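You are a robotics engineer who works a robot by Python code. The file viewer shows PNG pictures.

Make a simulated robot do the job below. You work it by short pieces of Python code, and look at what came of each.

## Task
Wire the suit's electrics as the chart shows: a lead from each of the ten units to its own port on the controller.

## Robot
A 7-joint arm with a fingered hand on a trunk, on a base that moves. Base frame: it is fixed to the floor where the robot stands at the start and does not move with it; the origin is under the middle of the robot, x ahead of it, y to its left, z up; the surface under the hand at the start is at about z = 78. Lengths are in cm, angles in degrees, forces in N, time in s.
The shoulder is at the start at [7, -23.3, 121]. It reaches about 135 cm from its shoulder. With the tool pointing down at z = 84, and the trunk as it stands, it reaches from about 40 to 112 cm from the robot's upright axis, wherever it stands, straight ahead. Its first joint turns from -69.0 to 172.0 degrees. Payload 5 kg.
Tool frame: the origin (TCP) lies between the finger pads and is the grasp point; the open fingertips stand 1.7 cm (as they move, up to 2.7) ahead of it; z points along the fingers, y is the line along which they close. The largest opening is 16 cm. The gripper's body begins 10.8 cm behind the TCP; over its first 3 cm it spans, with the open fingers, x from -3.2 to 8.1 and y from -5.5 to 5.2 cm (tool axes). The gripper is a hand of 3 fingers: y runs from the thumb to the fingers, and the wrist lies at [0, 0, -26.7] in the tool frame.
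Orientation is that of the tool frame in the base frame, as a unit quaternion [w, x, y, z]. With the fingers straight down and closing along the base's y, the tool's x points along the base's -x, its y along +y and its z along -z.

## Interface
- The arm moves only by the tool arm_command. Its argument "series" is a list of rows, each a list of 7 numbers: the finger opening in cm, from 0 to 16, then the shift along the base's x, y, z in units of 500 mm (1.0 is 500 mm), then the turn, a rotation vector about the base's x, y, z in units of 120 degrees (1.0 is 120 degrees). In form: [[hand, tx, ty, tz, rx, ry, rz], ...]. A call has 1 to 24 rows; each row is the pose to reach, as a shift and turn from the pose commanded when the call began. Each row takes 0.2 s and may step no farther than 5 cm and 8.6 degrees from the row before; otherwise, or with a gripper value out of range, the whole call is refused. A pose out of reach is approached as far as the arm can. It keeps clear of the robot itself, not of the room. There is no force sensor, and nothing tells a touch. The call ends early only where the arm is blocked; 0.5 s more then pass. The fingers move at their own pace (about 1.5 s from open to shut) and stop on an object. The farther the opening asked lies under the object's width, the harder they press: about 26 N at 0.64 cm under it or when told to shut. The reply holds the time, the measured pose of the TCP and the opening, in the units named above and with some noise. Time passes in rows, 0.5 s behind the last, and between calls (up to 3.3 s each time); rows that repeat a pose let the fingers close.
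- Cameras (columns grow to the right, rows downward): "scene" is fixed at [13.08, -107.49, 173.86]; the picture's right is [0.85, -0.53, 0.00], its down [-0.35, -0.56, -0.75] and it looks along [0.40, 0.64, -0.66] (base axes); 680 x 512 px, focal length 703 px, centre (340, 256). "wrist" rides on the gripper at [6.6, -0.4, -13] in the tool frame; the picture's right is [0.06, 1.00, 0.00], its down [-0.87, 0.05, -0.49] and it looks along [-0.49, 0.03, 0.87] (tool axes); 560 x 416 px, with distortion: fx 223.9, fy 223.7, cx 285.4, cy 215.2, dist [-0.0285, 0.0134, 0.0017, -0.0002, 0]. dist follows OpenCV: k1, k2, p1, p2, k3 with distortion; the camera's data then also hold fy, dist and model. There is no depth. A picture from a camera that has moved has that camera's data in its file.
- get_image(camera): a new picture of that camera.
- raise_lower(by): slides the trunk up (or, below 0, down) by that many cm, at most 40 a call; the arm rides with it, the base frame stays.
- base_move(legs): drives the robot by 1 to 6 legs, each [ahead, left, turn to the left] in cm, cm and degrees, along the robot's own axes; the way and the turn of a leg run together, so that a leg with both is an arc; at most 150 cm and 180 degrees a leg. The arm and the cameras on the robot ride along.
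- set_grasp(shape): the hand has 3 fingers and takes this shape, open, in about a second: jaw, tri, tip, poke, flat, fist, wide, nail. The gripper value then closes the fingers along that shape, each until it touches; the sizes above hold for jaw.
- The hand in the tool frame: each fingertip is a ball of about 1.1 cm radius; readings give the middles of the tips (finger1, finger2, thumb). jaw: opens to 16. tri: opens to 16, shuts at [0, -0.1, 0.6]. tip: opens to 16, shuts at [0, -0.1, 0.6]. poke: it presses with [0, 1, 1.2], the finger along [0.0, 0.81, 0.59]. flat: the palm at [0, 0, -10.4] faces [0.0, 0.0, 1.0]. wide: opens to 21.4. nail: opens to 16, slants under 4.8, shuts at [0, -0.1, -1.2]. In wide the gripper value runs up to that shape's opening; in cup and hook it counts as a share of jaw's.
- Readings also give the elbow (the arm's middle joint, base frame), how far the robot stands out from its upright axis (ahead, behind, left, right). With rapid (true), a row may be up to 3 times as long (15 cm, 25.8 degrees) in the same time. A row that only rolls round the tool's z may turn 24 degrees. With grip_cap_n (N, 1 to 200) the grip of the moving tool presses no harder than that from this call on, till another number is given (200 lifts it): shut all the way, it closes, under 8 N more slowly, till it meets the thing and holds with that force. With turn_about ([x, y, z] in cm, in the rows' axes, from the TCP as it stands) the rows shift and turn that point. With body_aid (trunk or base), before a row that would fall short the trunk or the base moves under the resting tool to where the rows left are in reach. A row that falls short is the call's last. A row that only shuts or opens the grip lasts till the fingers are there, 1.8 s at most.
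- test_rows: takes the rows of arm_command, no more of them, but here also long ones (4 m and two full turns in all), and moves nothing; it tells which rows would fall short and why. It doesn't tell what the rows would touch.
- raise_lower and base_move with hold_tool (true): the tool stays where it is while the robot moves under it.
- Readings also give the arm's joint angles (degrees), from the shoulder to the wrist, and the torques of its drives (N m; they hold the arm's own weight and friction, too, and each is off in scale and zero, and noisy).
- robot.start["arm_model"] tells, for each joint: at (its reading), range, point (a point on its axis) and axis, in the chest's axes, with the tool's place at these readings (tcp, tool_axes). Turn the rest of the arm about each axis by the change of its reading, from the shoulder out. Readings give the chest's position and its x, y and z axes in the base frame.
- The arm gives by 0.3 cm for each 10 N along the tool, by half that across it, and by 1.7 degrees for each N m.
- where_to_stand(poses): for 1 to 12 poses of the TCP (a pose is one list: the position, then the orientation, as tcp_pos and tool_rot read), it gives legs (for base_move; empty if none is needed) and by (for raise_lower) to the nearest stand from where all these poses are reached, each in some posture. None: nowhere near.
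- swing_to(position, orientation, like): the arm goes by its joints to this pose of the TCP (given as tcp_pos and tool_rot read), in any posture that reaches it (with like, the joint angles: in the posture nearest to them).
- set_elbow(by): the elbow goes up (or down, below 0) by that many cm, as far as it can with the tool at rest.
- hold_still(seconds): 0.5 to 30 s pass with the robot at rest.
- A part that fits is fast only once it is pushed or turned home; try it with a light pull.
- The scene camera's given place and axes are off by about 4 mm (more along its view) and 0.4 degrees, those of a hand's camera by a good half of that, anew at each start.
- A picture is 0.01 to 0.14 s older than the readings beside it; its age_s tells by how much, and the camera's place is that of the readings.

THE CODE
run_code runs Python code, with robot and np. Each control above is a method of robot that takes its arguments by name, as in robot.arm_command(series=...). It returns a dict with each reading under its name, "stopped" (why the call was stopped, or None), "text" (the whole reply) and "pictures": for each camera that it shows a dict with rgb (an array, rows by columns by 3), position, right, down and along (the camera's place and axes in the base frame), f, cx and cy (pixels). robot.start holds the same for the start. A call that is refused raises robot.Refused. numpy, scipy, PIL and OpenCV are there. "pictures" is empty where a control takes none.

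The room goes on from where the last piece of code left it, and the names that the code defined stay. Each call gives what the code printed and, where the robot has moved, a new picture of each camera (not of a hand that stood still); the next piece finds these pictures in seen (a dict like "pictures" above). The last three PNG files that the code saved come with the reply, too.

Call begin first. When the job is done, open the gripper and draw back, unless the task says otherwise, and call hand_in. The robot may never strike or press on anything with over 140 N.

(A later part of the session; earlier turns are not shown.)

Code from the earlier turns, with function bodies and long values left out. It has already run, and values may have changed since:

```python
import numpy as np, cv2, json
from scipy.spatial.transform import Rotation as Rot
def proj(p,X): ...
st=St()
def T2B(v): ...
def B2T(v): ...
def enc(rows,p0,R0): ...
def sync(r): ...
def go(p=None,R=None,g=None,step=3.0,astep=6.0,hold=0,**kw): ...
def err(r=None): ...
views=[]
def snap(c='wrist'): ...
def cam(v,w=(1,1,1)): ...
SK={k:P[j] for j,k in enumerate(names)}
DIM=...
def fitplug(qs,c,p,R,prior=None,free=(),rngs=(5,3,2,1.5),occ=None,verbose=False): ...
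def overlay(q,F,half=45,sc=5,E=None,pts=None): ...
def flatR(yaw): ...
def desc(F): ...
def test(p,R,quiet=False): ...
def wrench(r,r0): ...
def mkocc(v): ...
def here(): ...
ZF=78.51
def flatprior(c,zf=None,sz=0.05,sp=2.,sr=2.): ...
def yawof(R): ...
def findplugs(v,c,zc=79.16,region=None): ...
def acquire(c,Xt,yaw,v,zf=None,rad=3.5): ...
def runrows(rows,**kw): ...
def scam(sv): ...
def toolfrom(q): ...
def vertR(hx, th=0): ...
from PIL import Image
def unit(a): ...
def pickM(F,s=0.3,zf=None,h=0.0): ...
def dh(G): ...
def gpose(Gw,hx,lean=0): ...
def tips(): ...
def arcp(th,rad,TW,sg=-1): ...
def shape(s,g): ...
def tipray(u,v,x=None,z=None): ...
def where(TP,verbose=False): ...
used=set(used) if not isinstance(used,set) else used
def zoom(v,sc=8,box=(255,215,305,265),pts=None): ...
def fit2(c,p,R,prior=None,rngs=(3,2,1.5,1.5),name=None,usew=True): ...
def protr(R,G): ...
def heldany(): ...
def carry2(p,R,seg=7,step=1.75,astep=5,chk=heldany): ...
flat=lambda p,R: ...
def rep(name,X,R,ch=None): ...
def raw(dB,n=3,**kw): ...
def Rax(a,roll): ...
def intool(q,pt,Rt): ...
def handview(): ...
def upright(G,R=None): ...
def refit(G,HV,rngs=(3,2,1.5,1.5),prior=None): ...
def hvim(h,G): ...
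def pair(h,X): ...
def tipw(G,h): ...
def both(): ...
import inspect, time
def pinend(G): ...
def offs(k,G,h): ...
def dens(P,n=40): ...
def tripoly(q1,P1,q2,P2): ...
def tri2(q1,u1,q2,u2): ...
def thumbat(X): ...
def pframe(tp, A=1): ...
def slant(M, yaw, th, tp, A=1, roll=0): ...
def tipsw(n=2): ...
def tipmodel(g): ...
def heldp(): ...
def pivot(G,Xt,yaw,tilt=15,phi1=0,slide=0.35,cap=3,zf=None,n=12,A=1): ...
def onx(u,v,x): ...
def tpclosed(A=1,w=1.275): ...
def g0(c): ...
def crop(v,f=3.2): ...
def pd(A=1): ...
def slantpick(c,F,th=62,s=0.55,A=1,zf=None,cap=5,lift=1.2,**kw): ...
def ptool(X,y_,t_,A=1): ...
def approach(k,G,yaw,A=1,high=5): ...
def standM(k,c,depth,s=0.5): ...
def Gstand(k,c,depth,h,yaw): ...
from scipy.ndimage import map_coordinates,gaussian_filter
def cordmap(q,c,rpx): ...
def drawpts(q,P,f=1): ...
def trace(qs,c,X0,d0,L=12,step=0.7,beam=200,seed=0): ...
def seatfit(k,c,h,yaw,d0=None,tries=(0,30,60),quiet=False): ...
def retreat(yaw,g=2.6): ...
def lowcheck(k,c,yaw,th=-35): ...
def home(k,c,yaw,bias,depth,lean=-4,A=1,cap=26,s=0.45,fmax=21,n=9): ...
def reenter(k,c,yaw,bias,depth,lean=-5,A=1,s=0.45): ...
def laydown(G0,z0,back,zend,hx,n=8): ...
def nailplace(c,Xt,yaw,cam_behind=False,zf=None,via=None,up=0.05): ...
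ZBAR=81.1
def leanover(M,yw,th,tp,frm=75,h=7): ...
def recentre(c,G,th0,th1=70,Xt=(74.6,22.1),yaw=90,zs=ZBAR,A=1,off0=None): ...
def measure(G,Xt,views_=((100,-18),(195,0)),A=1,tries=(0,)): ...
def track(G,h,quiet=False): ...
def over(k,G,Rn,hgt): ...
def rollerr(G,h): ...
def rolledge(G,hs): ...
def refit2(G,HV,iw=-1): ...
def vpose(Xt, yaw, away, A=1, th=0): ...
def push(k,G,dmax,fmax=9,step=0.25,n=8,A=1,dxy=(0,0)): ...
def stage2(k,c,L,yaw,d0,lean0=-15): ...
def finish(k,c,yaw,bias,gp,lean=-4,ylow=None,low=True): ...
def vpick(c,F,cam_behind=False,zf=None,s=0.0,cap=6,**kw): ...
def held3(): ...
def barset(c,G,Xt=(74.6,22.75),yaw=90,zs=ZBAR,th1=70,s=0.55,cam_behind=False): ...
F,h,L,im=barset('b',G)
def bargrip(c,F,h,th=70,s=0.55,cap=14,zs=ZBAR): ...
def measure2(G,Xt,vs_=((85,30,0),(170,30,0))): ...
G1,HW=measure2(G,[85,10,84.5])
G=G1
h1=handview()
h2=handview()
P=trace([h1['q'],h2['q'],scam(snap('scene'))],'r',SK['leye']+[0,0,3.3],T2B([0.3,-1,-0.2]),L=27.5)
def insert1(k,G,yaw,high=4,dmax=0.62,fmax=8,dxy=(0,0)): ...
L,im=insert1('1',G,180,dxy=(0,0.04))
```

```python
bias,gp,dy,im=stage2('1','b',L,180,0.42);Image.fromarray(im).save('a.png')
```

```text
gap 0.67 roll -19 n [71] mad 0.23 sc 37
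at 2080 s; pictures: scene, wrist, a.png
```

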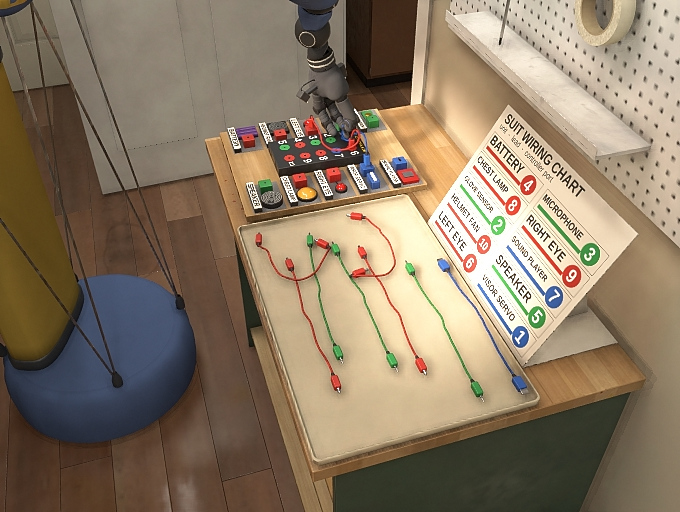

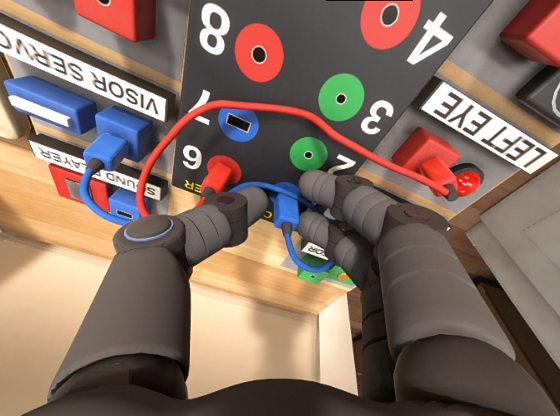

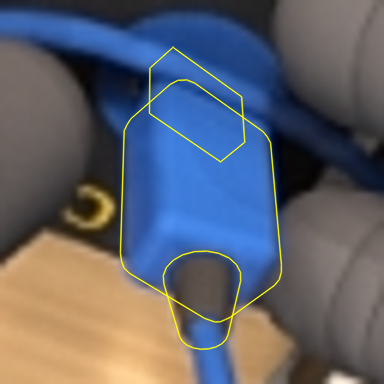

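```python
Image.fromarray(finish('1','b',182,bias,0.58,ylow=200)).save('a.png')
```

```text
[[1.46, -0.04, 0.24], [-1.4, 1.69, 0.77], [0.05, -1.35, 0.24]] 3.41
STOP None err 1.0896380605232
time: 2088.8
tcp_pos: [91.6, 16.62, 84.57]
tool_rot: [0.047, -0.098, 0.994, 0.02]
grip_width: 0.5
shape: tri
fingertips: [[1.52, -0.16, 0.3], [-1.52, 1.67, 0.59], [0.0, -1.14, 0.15]]
joint angles: [78.7, 10.3, -117.4, 82.5, -53.9, -8.6, 25.8]
joint torques: [31.73, -1.44, 9.09, 2.96, 1.16, 1.44, 0.23]
elbow: [59.86, -7.11, 142.45]
joints allow a turn about the tool's z of: [170.0, -210.0]
trunk travel left (down, up): [-94.1, -0.1]
robot x, y, heading: [26.62, 52.27, -35.1]
stands out: [80.1, 28.0, 28.0, 39.8]
chest position: [26.79, 51.91, 154.88]
chest axes: [[0.8186, -0.5744, -0.0035], [0.5744, 0.8186, 0.0025], [0.0014, -0.0041, 1.0]]
Traceback (most recent call last):
  File "code212", line 4, in home
    go(st.p-[0,0,0.3],hold=1);h=handview();F=wrench(st.last,r0);dm=zm-h['pt'][2];dc=z0-st.p[2];out.append('%.1f/%.2f/%.0fN'%(dc,dm,F[2]))
    ~~^^^^^^^^^^^^^^^^^^^^^^^
  File "code3", line 46, in go
    return runrows(rows,**kw)
  File "code55", line 17, in runrows
    return _runrows(rows,**kw)
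  File "code3", line 41, in runrows
    print('STOP',r['stopped'],'err',e); print(r['text']); sync(r); raise RuntimeError('stopped')
                                                                   ^^^^^^^^^^^^^^^^^^^^^^^^^^^^^
RuntimeError: stopped
at 2089 s; pictures: scene, wrist
```

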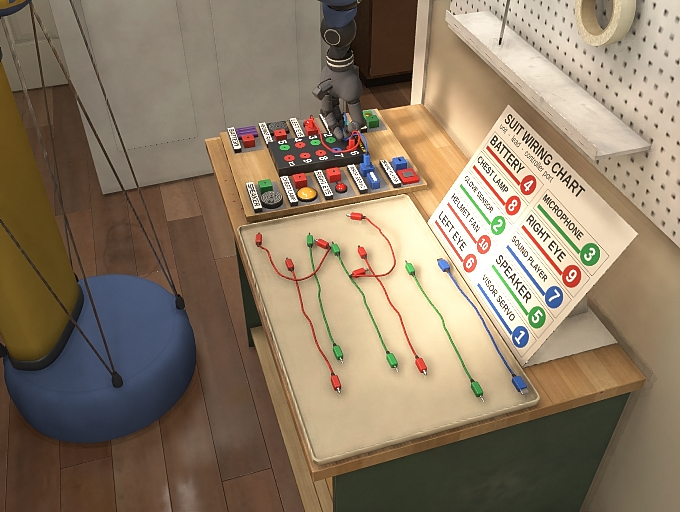

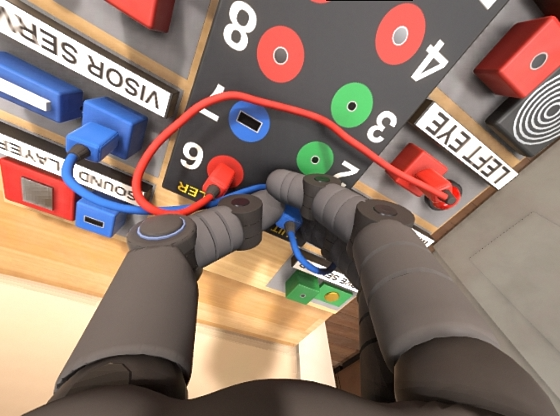

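```python
pc,Rc=views[-1]['cmd'];print(B2T(pc),B2T(st.p));st.p=pc-[0,0,0.3];st.R=Rc.copy();st.g=0
def _runrows(rows,**kw):
    r=None
    for i in range(0,len(rows),24):
        ch=rows[i:i+24]
        r=robot.arm_command(series=enc(ch,st.p,st.R),**kw)
        st.p,st.R,st.g=ch[-1]; st.last=r
        e=np.linalg.norm(np.array(r['tcp_pos'])-st.p)
        if r['stopped'] or e>1.5:
            print('STOP',r['stopped'],'err',e); print(r['text']); st.lost=(st.p.copy(),st.R.copy()); sync(r); raise RuntimeError('stopped')
    return r
go(st.p+[0,0,1.15],hold=1);print(err());go(g=g0('b')+0.8,hold=2);h=handview();g1,dy,im=seatfit('1','b',h,182);used.add('1')
retreat(182,g=3);g2,im2=lowcheck('1','b',205);Image.fromarray(np.hstack([im,im2])).save('a.png')
```

```text
[83.646 40.701 83.801] [83.797 40.556 84.57 ]
(array([ 0.137, -0.15 , -0.051]), array([-0.287, -0.021, -0.081]))
gap 0.27 roll -12 n [57] mad 0.15 sc 37
gap 0.14 roll -31 n [63] mad 0.25 sc 30
at 2097 s; pictures: scene, wrist, a.png
```

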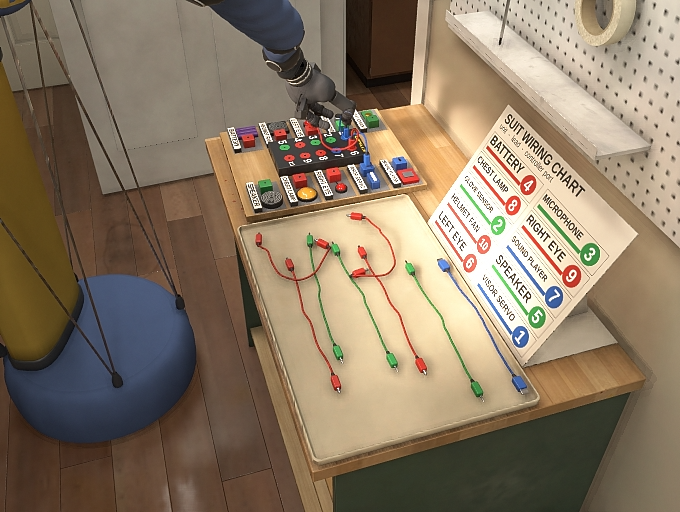

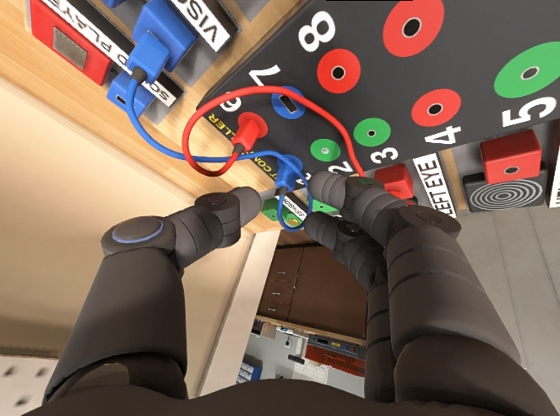

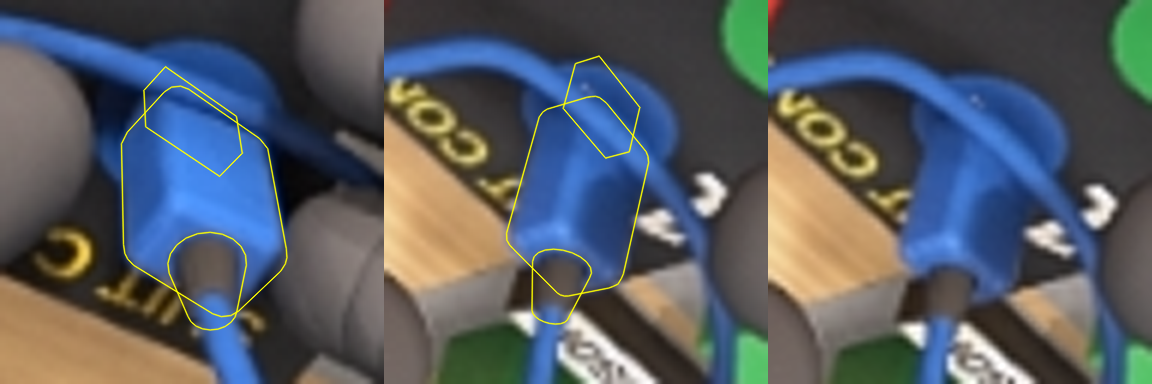

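```python
def vlow(k,c,yaw,th=-55,dist=3.5,hgt=5.2,f=8):
    n_=T2B([np.cos(np.radians(yaw)),np.sin(np.radians(yaw)),0])
    p,R=slant(SK[k]+n_*dist+[0,0,hgt],yaw,th,tipmodel(1));go(p,R,g=3,hold=1);return handview()
def seatim(k,c,h,f=8,half=26,yaw=180):
    gp,dy,im=seatfit(k,c,h,yaw);q=dict(h['q']);F={'c':c,'p':SK[k]+[0,0,DIM[c]['L']/2],'R':vertR(90+yaw+dy)}
    u=proj(q,F['p']).astype(int);raw_=cv2.resize(q['rgb'][max(0,u[1]-half):u[1]+half,max(0,u[0]-half):u[0]+half],(half*2*f,half*2*f),interpolation=cv2.INTER_CUBIC)
    return np.vstack([overlay(q,F,half,f),raw_])
go(st.p+T2B([-2,0,2]));h=vlow('1','b',165,dist=7,hgt=6)
Image.fromarray(np.hstack([seatim('1','b',h),seatim('6','r',h),seatim('visor','b',h)])).save('a.png')
```

```text
gap -0.35 roll -4 n [77] mad 0.12 sc 53
gap -0.32 roll -6 n [60] mad 0.13 sc 41
gap 0.10 roll -14 n [69] mad 0.22 sc 39
at 2101 s; pictures: scene, wrist, a.png
```

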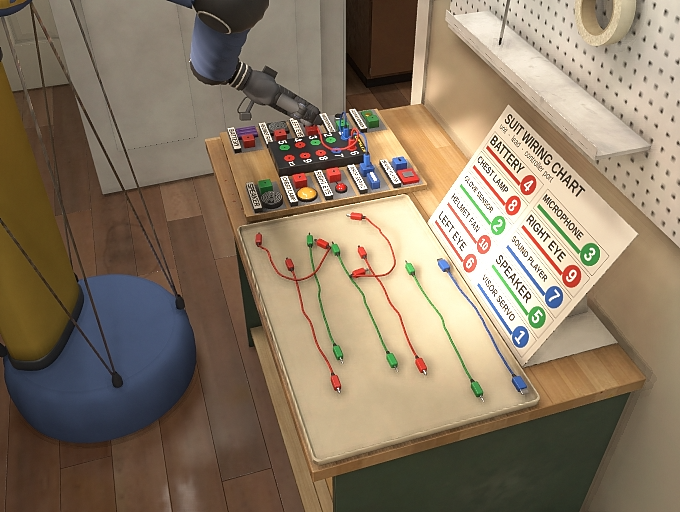

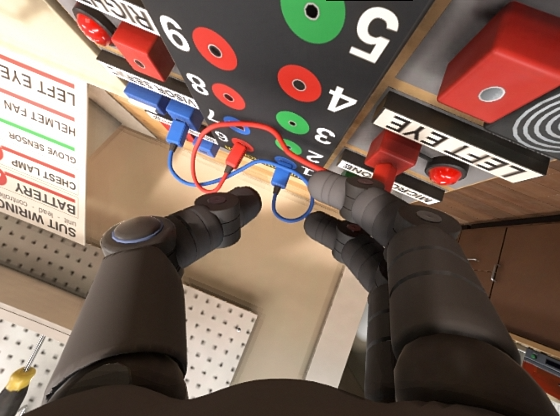

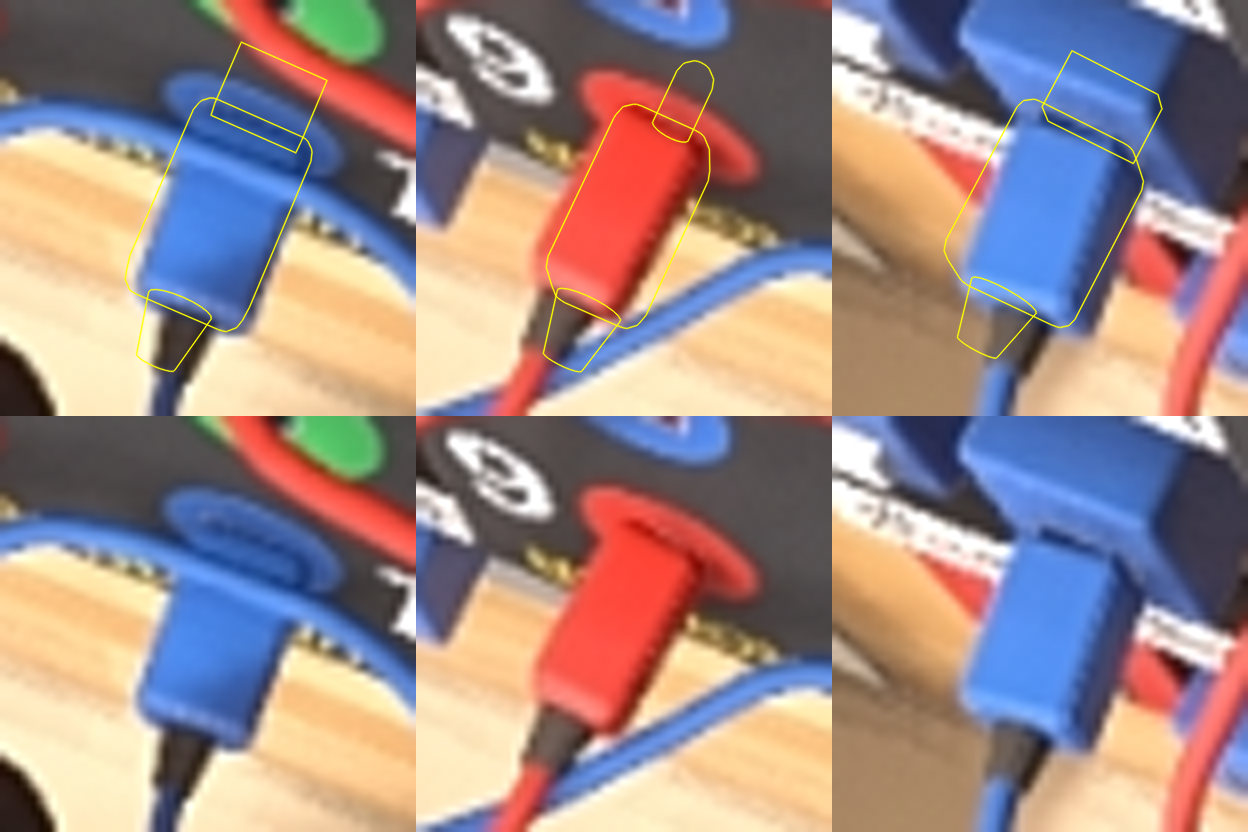

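```python
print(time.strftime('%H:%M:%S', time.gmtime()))
def recentre(c,G,th0,th1=70,Xt=(74.6,22.15),yaw=90,zs=ZBAR,A=1,off0=1.08,cap=14):
    h2=DIM[c]['h']/2;tpn=np.array(tips())
    P=lambda z,t: slant(T2B([Xt[0],Xt[1],zs+z]),yaw,t,tpn,A)
    p,R=P(off0+3.2,th0);carry2(p,R,chk=heldp);go(*P(off0+0.9,th0),step=1,hold=1);h=handview()
    b=h['pt']-st.p;L=[h['v']];r0=st.last
    p,R=P(off0,th0);go(p-b,R,step=0.45,grip_cap_n=3)
    rows=[(P(off0+(h2-0.06-off0)*k,th0+(th1-th0)*k)[0]-b,P(0,th0+(th1-th0)*k)[1],0) for k in np.linspace(0,1,6)[1:]];runrows(rows+[rows[-1]]*2)
    h=handview();print('F',wrench(st.last,r0).round(1),'tips h',((h['pt']+np.array(tips())@h['Rt'].T)[:,2]-zs).round(2),'%.2f'%pd(A))
    a=T2B([np.cos(np.radians(yaw)),np.sin(np.radians(yaw)),0]);q=dict(h['q']);q.pop('f32',None)
    F=fitplug([q],c,T2B([Xt[0],Xt[1],zs+h2])+a*0.55,flatR(yaw),prior=flatprior(c,zs,sz=0.03,sp=3,sr=3),rngs=(5,3,2,1.5),occ=[mkocc(h['v'])]);print(desc(F))
    G=dict(F);G['p']=h['Rt'].T@(F['p']-h['pt']);G['R']=h['Rt'].T@F['R'];print(dh(G));im=overlay(q,F,32,6)
    go(st.p+[0,0,0.03],hold=5,grip_cap_n=cap);go(st.p+[0,0,2.5],step=0.7);print(tips(),'%.2f'%pd(A))
    return G,np.hstack([im,cv2.resize(crop(here()),(384,384))])
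def first(c,Xt,yaw,th=62,s=0.5):
    p,R=gpose(T2B([Xt[0],Xt[1],87])-T2B([np.cos(np.radians(yaw)),np.sin(np.radians(yaw)),0])*5,max(yaw,75));go(p+[0,0,4],R,g=2.2);go(p,R,hold=1);v=here();F=acquire(c,np.array(Xt,float),yaw,v)
    assert F['mad']<0.15 and F['n'][0]>50
    leanover(pickM(F,s),yawof(F['R']),th,tipmodel(1.6))
    G,L=slantpick(c,F,th=th,s=s);Image.fromarray(np.hstack([crop(v) for v in L])).save('b.png')
    assert pd()>DIM[c]['w']+1.7
    go(st.p+[0,0,3],step=1.2);return G
p,R=ptool([72,36,95],165,-10);go(p,R);go(*gpose(T2B([78,10,94]),120))
G=first('g',(84.1,-4.5),90)
G,im=recentre('g',G,62)
carry2(*ptool([80,14,87],90,30),chk=heldp)
G,HW=measure2(G,[85,10,84.8]);Image.fromarray(np.vstack([im]+[hvim(h,G) for h in HW])).save('a.png')
```

```text
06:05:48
c [84.08  -4.4   79.153] yaw 90.4 pitch -0.2 roll 0.4 n [134] mad 0.06
would fall short: row 2, 3 (row 2: the arm is stretched; short by 0.1 cm and 6.0 degrees; the last pose is in reach with the trunk moved by -5.0 cm; with body_aid the robot looks for a place from which the rows are in reach)
fingertips at the last pose, as now bent (base frame): [[81.2, -26.2, 89.2], [81.8, -27.8, 86.7], [77.3, -26.7, 86.5]]
Traceback (most recent call last):
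  File "code243", line 23, in <module>
    G=first('g',(84.1,-4.5),90)
  File "code243", line 18, in first
    leanover(pickM(F,s),yawof(F['R']),th,tipmodel(1.6))
    ~~~~~~~~^^^^^^^^^^^^^^^^^^^^^^^^^^^^^^^^^^^^^^^^^^^
  File "code223", line 4, in leanover
    assert testpath(way)
           ~~~~~~~~^^^^^
AssertionError
at 2112 s; pictures: scene, wrist
```

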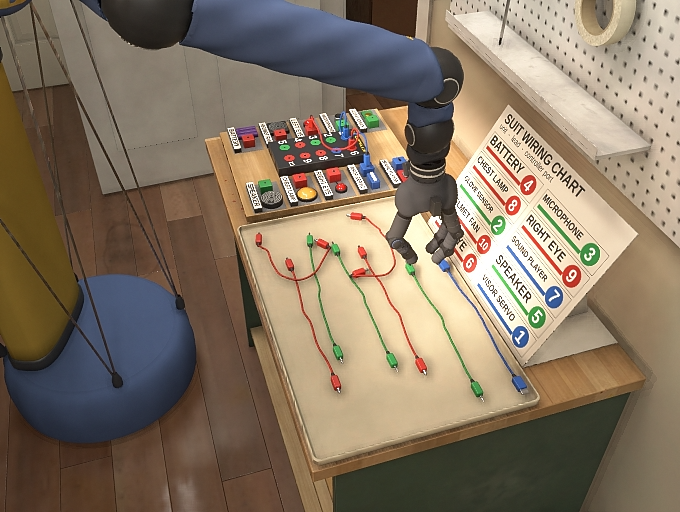

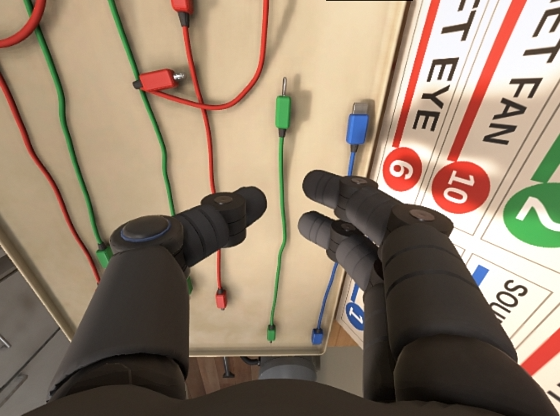

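```python
v=here();F=acquire('g',np.array([84.1,-4.5]),90,v)
G,L=vpick('g',F);assert held3();Image.fromarray(np.hstack([crop(v) for v in L])).save('b.png')
go(st.p+[0,0,4],step=1.5);carry2(*gpose(T2B([80,12,88]),90),chk=held3)
F,h,L,im0=barset('g',G);assert F['mad']<0.2 and abs(B2T(F['p'])[0]-74.6)<0.5
G,im=bargrip('g',F,h)
carry2(*ptool([80,14,87],90,30),chk=heldp)
G,HW=measure2(G,[85,10,84.8]);Image.fromarray(np.vstack([np.hstack([cv2.resize(im0,(384,384)),im])]+[hvim(h,G) for h in HW])).save('a.png')
```

```text
c [84.08 -4.4  79.15] yaw 90.4 pitch -0.3 roll 0.1 n [133] mad 0.06
c [83.979 -4.421 79.126] yaw 90.0 pitch 0.4 roll -1.5 n [134] mad 0.08
Fz 5.9 [[1.48, 1.44, 0.72], [-1.47, 1.56, 0.59], [0.0, -1.71, 0.49]]
[[1.48, 1.5, 0.66], [-1.47, 1.56, 0.59], [0.0, -1.71, 0.49]]
c [ 0.19 -0.07  0.94] ax [ 1.   -0.03  0.07] phi 86 x [-0.02 -1.   -0.04] tip [ 2.69 -0.14  1.12] n [89] mad 0.00
F [-0.1 -0.3  6.5]
c [74.517 22.987 81.737] yaw 94.6 pitch 0.2 roll -0.5 n [79] mad 0.10
c [-0.6   0.07  1.27] ax [0.36 0.05 0.93] phi 21 x [ 0.44 -0.89 -0.13] tip [0.3  0.18 3.6 ] n [2] mad 0.02 [[1.51, 0.35, 0.32], [-1.44, 1.52, 0.66], [0.01, -1.03, 0.43]] 2.94
[[1.51, 0.35, 0.32], [-1.44, 1.52, 0.66], [0.01, -1.03, 0.43]] 2.94
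roll edge 7  shift -0.35 strength 0.242
c [-0.66  0.21  1.07] ax [0.29 0.15 0.94] phi 17 x [ 0.58 -0.81 -0.05] tip [0.07 0.58 3.43] n [63, 40, 17] mad 0.16
roll edge -6  shift -0.35 strength 0.346
c [-0.65  0.21  1.05] ax [0.29 0.15 0.95] phi 17 x [ 0.5  -0.87 -0.01] tip [0.06 0.59 3.42] n [63, 41, 16] mad 0.14
[[1.51, 0.32, 0.36], [-1.53, 1.45, 0.66], [0.01, -1.19, 0.49]] 3.06
at 2153 s; pictures: scene, wrist, b.png, a.png
```

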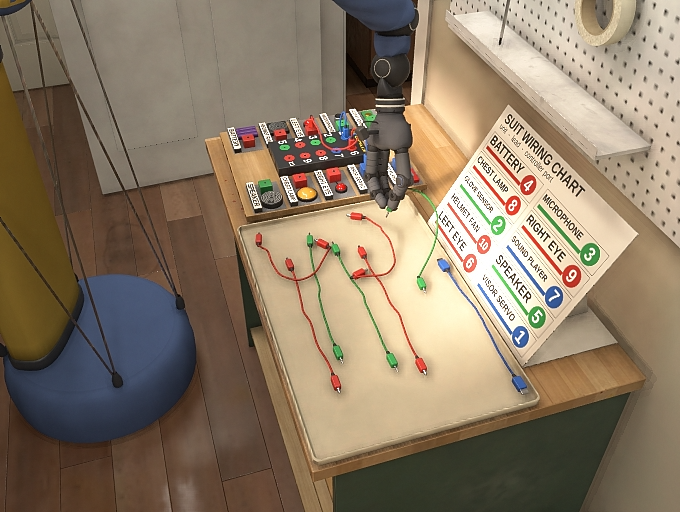

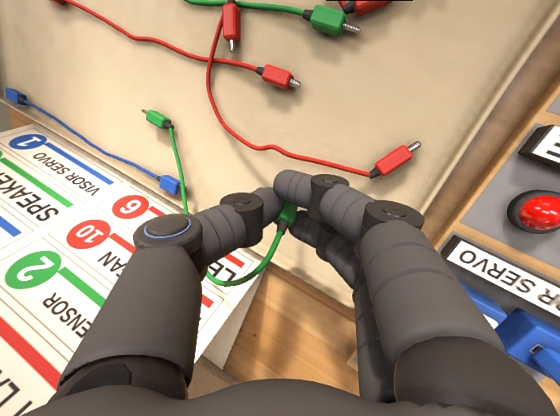

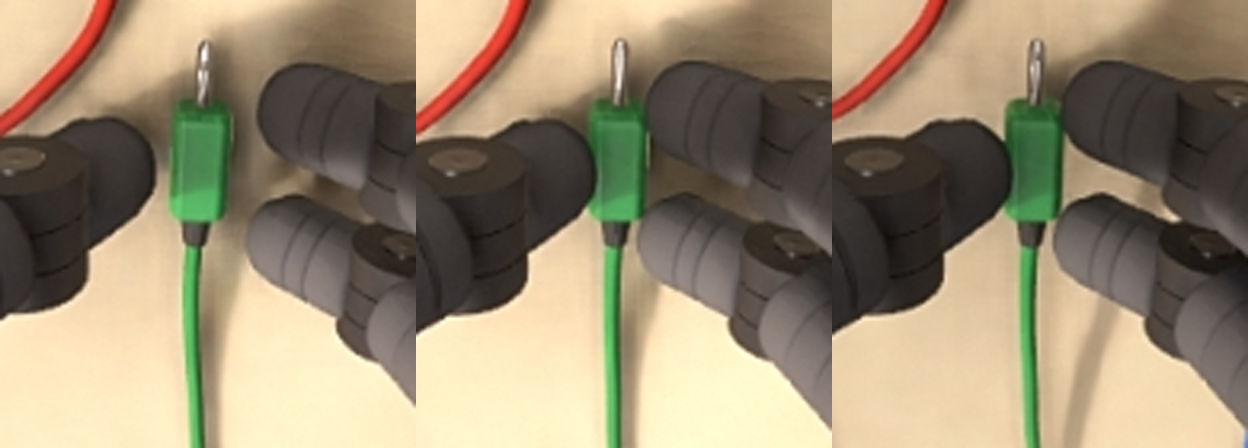

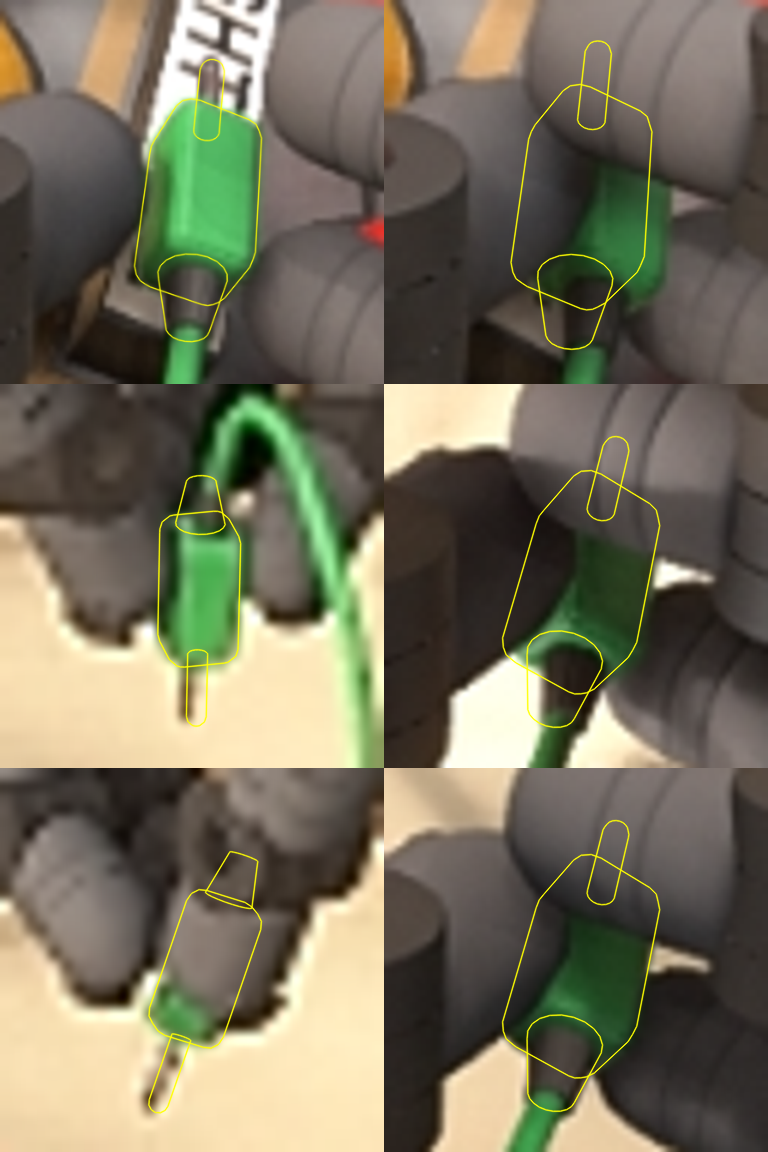

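```python
def pinoff(G,h):
    q=h['s'];D=DIM[G['c']];a=G['R'][:,2];base=G['p']+a*D['L']/2;vd=unit(base-q['position']);l=unit(np.cross(a,vd))
    hw=(abs(l@G['R'][:,0])*D.get('pw',0)+abs(l@G['R'][:,1])*D['rp']) if G['c']=='b' else D['rp']
    ts=np.linspace(0.45,0.85,5)*D['lp'];xs=np.linspace(-hw-0.55,hw+0.55,45);im=q['rgb'].astype(np.float32)
    X=base+ts[:,None,None]*a+xs[None,:,None]*l;u=proj(q,X.reshape(-1,3))
    I=np.stack([map_coordinates(im[...,k],[u[:,1],u[:,0]],order=1) for k in range(3)],-1).reshape(len(ts),len(xs),3)
    bg=np.median(np.concatenate([I[:,:5],I[:,-5:]],1).reshape(-1,3),0)
    dv=np.maximum(0,(bg-I).mean(-1))+1.5*np.maximum(0,(bg[0]-bg[2])-(I[...,0]-I[...,2]));w=np.maximum(0,dv.mean(0)-0.25*dv.mean(0).max())
    w=np.minimum(w,0.6*w.max());off=(w*xs).sum()/w.sum();return l,off,dv.mean(0).max(),ts.mean()
def pinfix(G,HW):
    G=dict(G)
    for it in range(2):
        o=[pinoff(G,h) for h in HW];a=G['R'][:,2];A_=np.array([x[0] for x in o]+[a]);d=np.linalg.lstsq(A_,np.array([x[1] for x in o]+[0]),rcond=None)[0]
        arm=DIM[G['c']]['L']+o[0][3];piv=G['p']-a*DIM[G['c']]['L']/2;dR=Rot.from_rotvec(np.cross(a,d*0.5)/arm).as_matrix()
        G['p']=piv+dR@(G['p']-piv)+d*0.5;G['R']=dR@G['R']
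        if it==0: print('pin offsets',[(round(x[1],2),int(x[2])) for x in o])
    print('pinfix',dh(G));return G
def measure2(G,Xt,vs_=((170,30,0),(85,30,0))):
    HW=[]
    for y_,aw,t_ in vs_:
        p,R=vpose(Xt,y_,aw,th=t_);carry2(p,R,chk=heldp);HW.append(handview());print(tips())
    G1=refit2(G,HW);G1=pinfix(refit2(G1,HW),HW);return G1,HW
carry2(*vpose([85,10,84.8],85,30),chk=heldp);HW=[HW[1],handview()];print(tips())
G=pinfix(refit2(G,HW),HW);Image.fromarray(np.vstack([hvim(h,G) for h in HW])).save('a.png')
```

```text
[[1.51, 0.32, 0.36], [-1.53, 1.45, 0.66], [0.07, -1.1, 0.47]]
roll edge -5  shift -0.35 strength 0.222
c [-0.73  0.24  1.1 ] ax [0.34 0.16 0.93] phi 20 x [ 0.42 -0.91 -0.  ] tip [0.12 0.63 3.42] n [38, 63, 21] mad 0.12
pin offsets [(np.float64(-0.07), 114), (np.float64(-0.09), 151)]
pinfix c [-0.66  0.23  1.07] ax [0.35 0.15 0.92] phi 21 x [ 0.42 -0.91 -0.01] tip [0.23 0.62 3.38] n [38, 63, 21] mad 0.12
at 2158 s; pictures: scene, wrist, a.png
```

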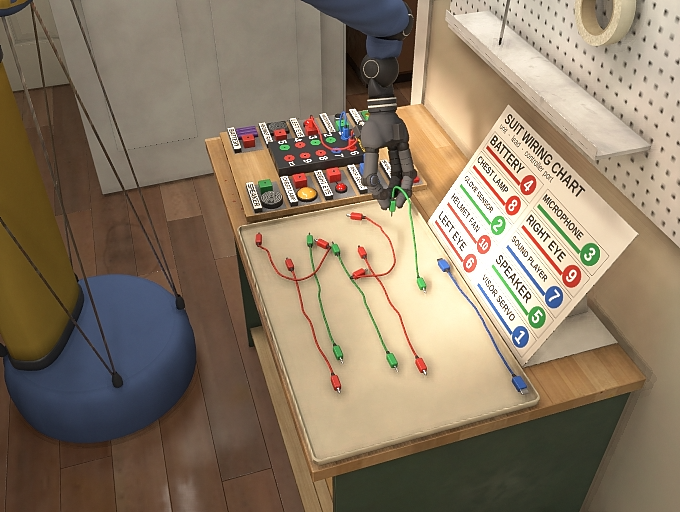

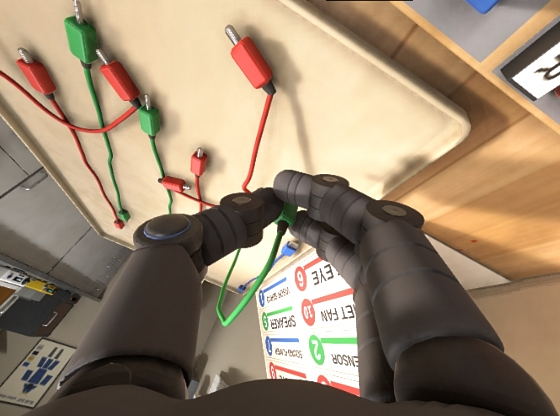

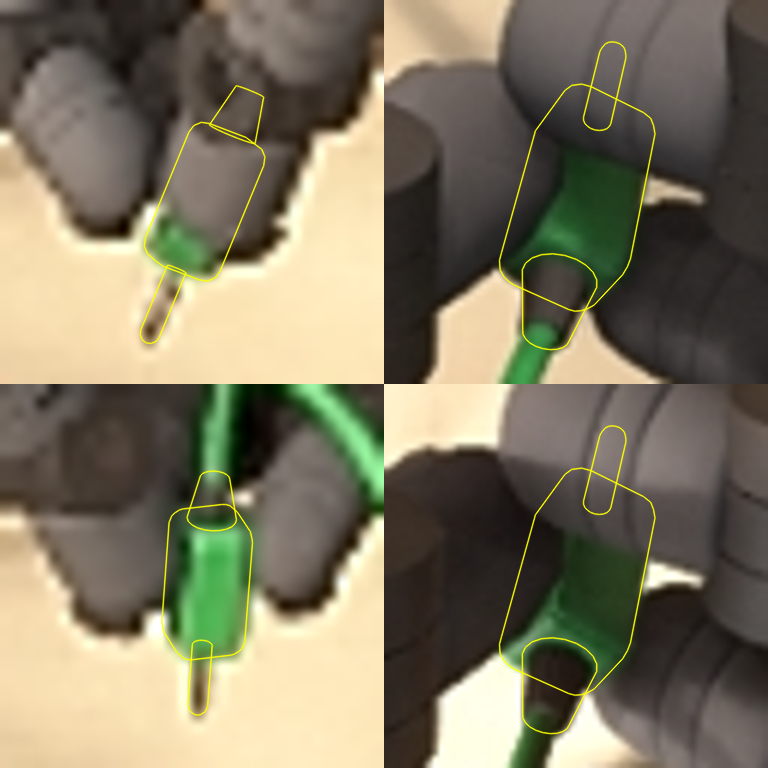

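```python
def overT(Xt,G,yaw,A=1):
    R=upright(G,ptool([0,0,0],yaw,0,A)[1]);return T2B(Xt)-R@pinend(G),R
for X,y_ in (([80,15,84.5],130),([78,26,85],150),([78,38,84.8],150)): carry2(*overT(X,G,y_),chk=heldp)
L,im=insert1('2',G,150,high=1.8,dmax=0.8,fmax=7);Image.fromarray(im).save('a.png')
```

```text
off [-0.08  0.06  0.69] ax [-0.  0. -1.] [[1.51, 0.32, 0.36], [-1.53, 1.45, 0.66], [-0.06, -1.2, 0.52]]
off [ 0.08 -0.1   0.45] ax [-0.  0. -1.] [[1.51, 0.32, 0.36], [-1.53, 1.45, 0.66], [-0.06, -1.2, 0.52]]
off [0.01 0.03 0.43] ax [-0.  0. -1.] [[1.51, 0.32, 0.36], [-1.53, 1.45, 0.66], [-0.06, -1.2, 0.52]]
cmd 0.15 depth 0.17 xy [-0.01 -0.07] F [1.9 1.4 0.6] pd 3.03
cmd 0.35 depth 0.27 xy [ 0.01 -0.06] F [0.6 1.3 2.3] pd 3.03
cmd 0.55 depth 0.44 xy [ 0.   -0.11] F [3.6 2.1 1.2] pd 3.03
cmd 0.75 depth 0.54 xy [ 0.01 -0.08] F [1.6 1.5 5.7] pd 3.03
cmd 0.95 depth 0.78 xy [ 0.02 -0.05] F [3.1 2.1 0.3] pd 3.03
at 2177 s; pictures: scene, wrist, a.png
```

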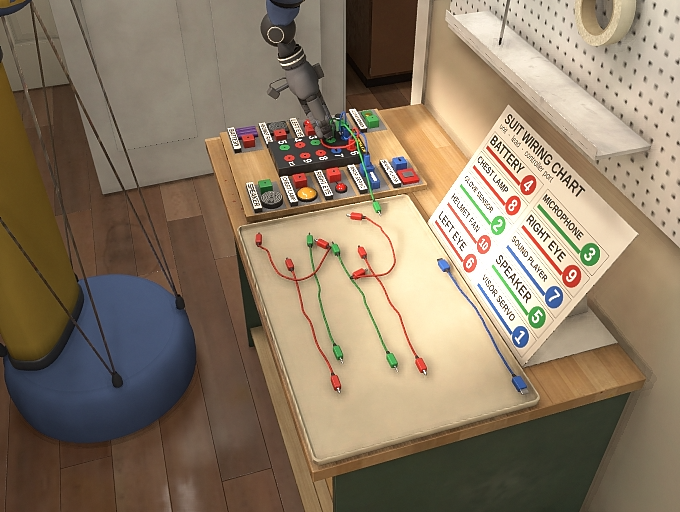

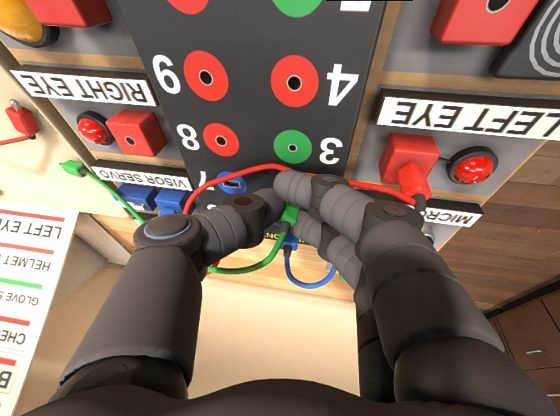

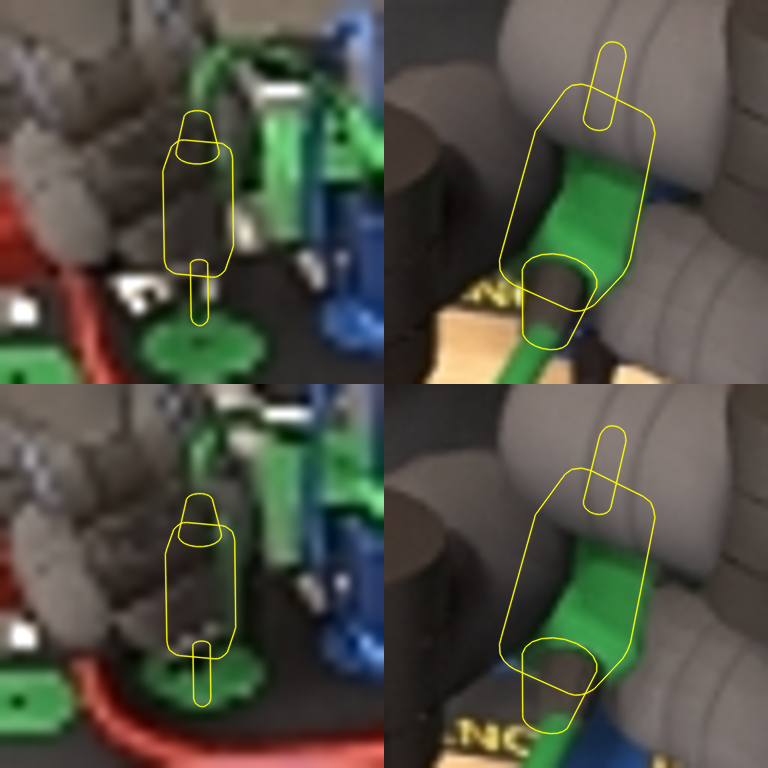

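```python
r0=st.last;go(st.p-[0,0,0.3],hold=1);L.append(handview());print(offs('2',G,L[-1])[0],wrench(st.last,r0))
bias,gp,dy,im0=stage2('2','g',L,150,0.85)
assert -0.1<gp<1.0
im=finish('2','g',150+np.clip(dy+10,-15,15),bias,gp,ylow=160);Image.fromarray(np.hstack([im0,im])).save('a.png')
```

```text
[-0.044 -0.054 -0.966] [-1.251 -0.557  8.62 ]
gap 0.65 roll -5 n [32] mad 0.07 sc 24
[[1.51, -0.22, 0.35], [-1.48, 1.27, 0.6], [0.02, -1.21, 0.37]] 2.91
0.3/0.06/5N 0.6/0.15/9N 0.9/0.27/13N 1.2/0.71/9N 1.5/0.74/14N 1.8/0.94/21N pd 2.90
gap 0.11 roll -15 n [46] mad 0.07 sc 35
gap 0.06 roll -5 n [70] mad 0.09 sc 53
at 2197 s; pictures: scene, wrist, a.png
```

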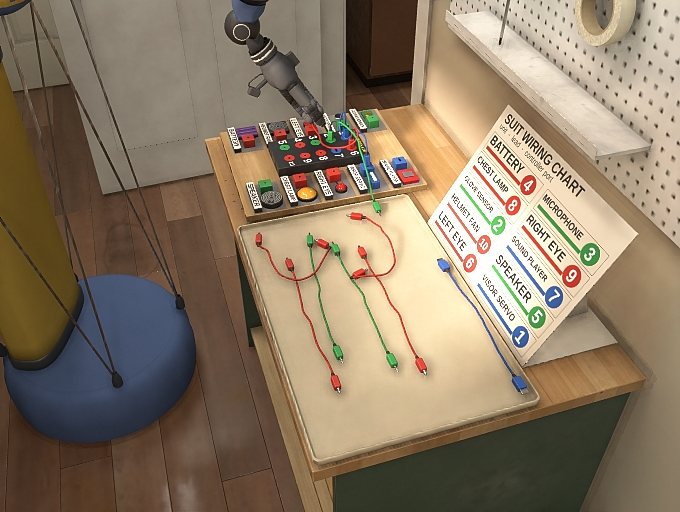

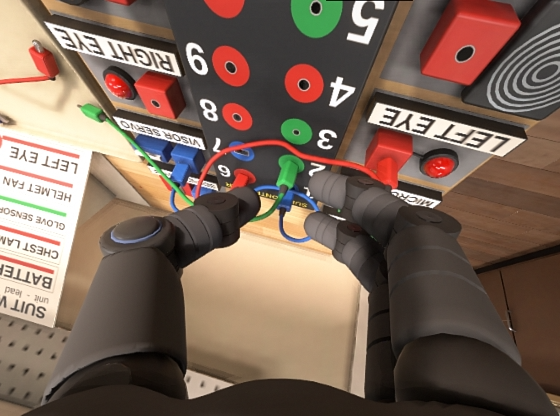

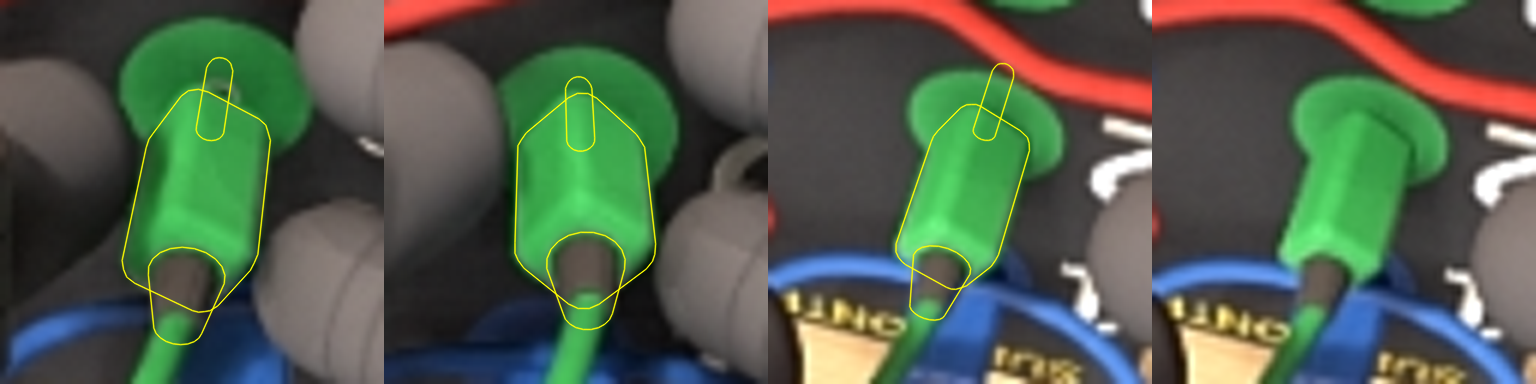

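```python
go(*ptool([74,30,95],170,-10));go(*gpose(T2B([82,20,92]),250),g=3);go(*gpose(T2B([83,18,87.5]),268),hold=1);h=handview();v=h['v'];c_=findplugs(v,'g',79.3,(83,16,5));print(c_)
sv=scam(snap('scene'))
F=fitplug([h['q'],sv],'g',T2B([*c_[0][0],79.3]),flatR(c_[0][1] if c_[0][1]<0 else c_[0][1]+180),rngs=(6,4,3,2,1.5),occ=[mkocc(v),None]);print(desc(F))
Image.fromarray(np.hstack([overlay(h['q'],F,50,6),overlay(sv,F,25,12)])).save('a.png')
```

```text
[(array([84.07 , 16.368]), np.float64(90.47102167416203))]
c [84.022 16.304 79.452] yaw -89.0 pitch -8.8 roll 1.3 n [118, 57] mad 0.05
at 2204 s; pictures: scene, wrist, a.png
```

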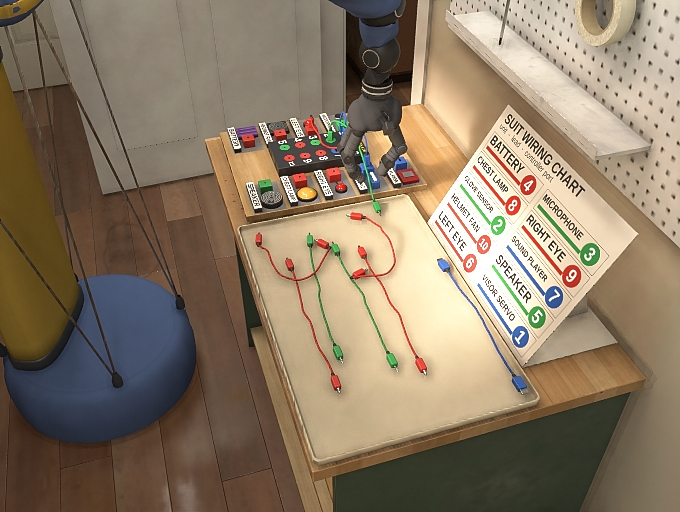

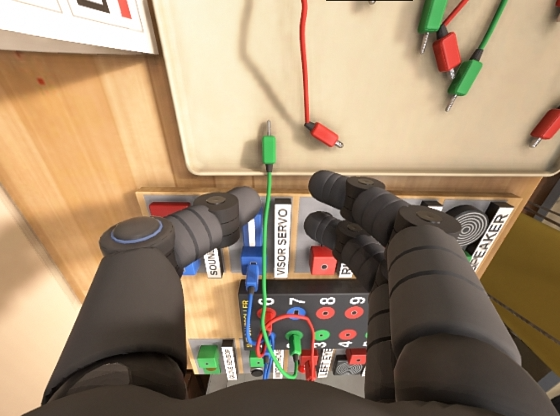

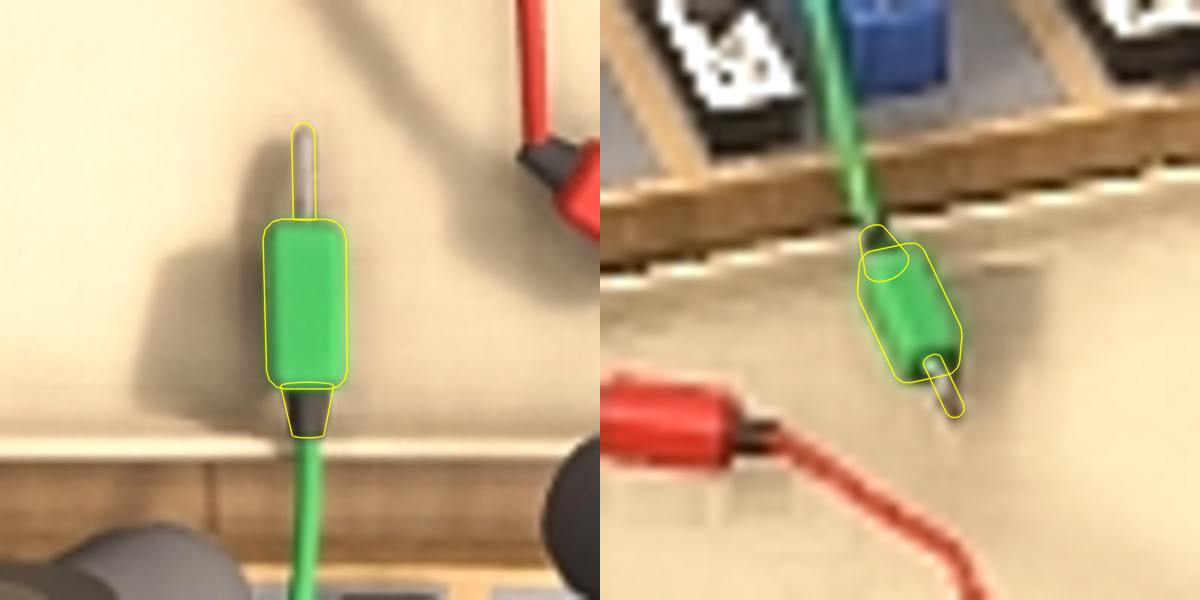

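```python
def pinchfree(c,F,th,s=0.35,zf=None,cap=6,A=1,hover=2.5):
    zf=ZF if zf is None else zf;ga=g0(c)+0.65;yw=yawof(F['R'])
    def Mof(F):
        M=F['p']-F['R'][:,2]*s;M[2]=max(M[2],zf+1.1);return M
    p,R=slant(Mof(F),yw,th,tipmodel(ga),A);assert test(p,R);go(p+[0,0,hover+2],R,g=ga,grip_cap_n=cap);go(p+[0,0,hover],hold=1);v=here();z0=F['p'][2];a0=F['R'][:,2].copy()
    F=fitplug([cam(v)],c,F['p'],F['R'],prior=lambda p,R:np.array([(p[2]-z0)/0.05,(R[2,2]-a0[2])/0.03]),rngs=(3,2,1.5),occ=[mkocc(v)]);print(desc(F));yw=yawof(F['R']);M=Mof(F)
    p,R=slant(M,yw,th,tipmodel(ga),A);go(p+[0,0,0.9],R);r0=st.last;go(p+[0,0,0.05],step=0.3);L=[here()];print('F',wrench(st.last,r0).round(1))
    p,R=slant(M,yw,th,tpclosed(A,DIM[c]['w']),A);go(p+[0,0,-0.05],R,g=0,hold=4);L.append(here())
    pt,Rt=toolfrom(cam(L[-1]));G={'c':c,'p':Rt.T@(F['p']-pt),'R':Rt.T@F['R']};print(tips(),'%.2f'%pd(A))
    go(st.p+[0,0,1.5],step=0.5);L.append(here());print(tips(),'%.2f'%pd(A));return G,L
G,L=pinchfree('g',F,28)
Image.fromarray(np.hstack([crop(v) for v in L])).save('a.png')
```

```text
c [84.013 16.359 79.448] yaw -89.5 pitch -8.5 roll -10.6 n [101] mad 0.06
F [ 1.6 -1.2  7.4]
[[1.56, 0.74, 0.47], [-1.52, 1.49, 0.72], [0.0, -1.3, 0.42]] 3.19
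[[1.55, 0.81, 0.5], [-1.52, 1.49, 0.72], [0.01, -1.45, 0.53]] 3.32
at 2212 s; pictures: scene, wrist, a.png
```

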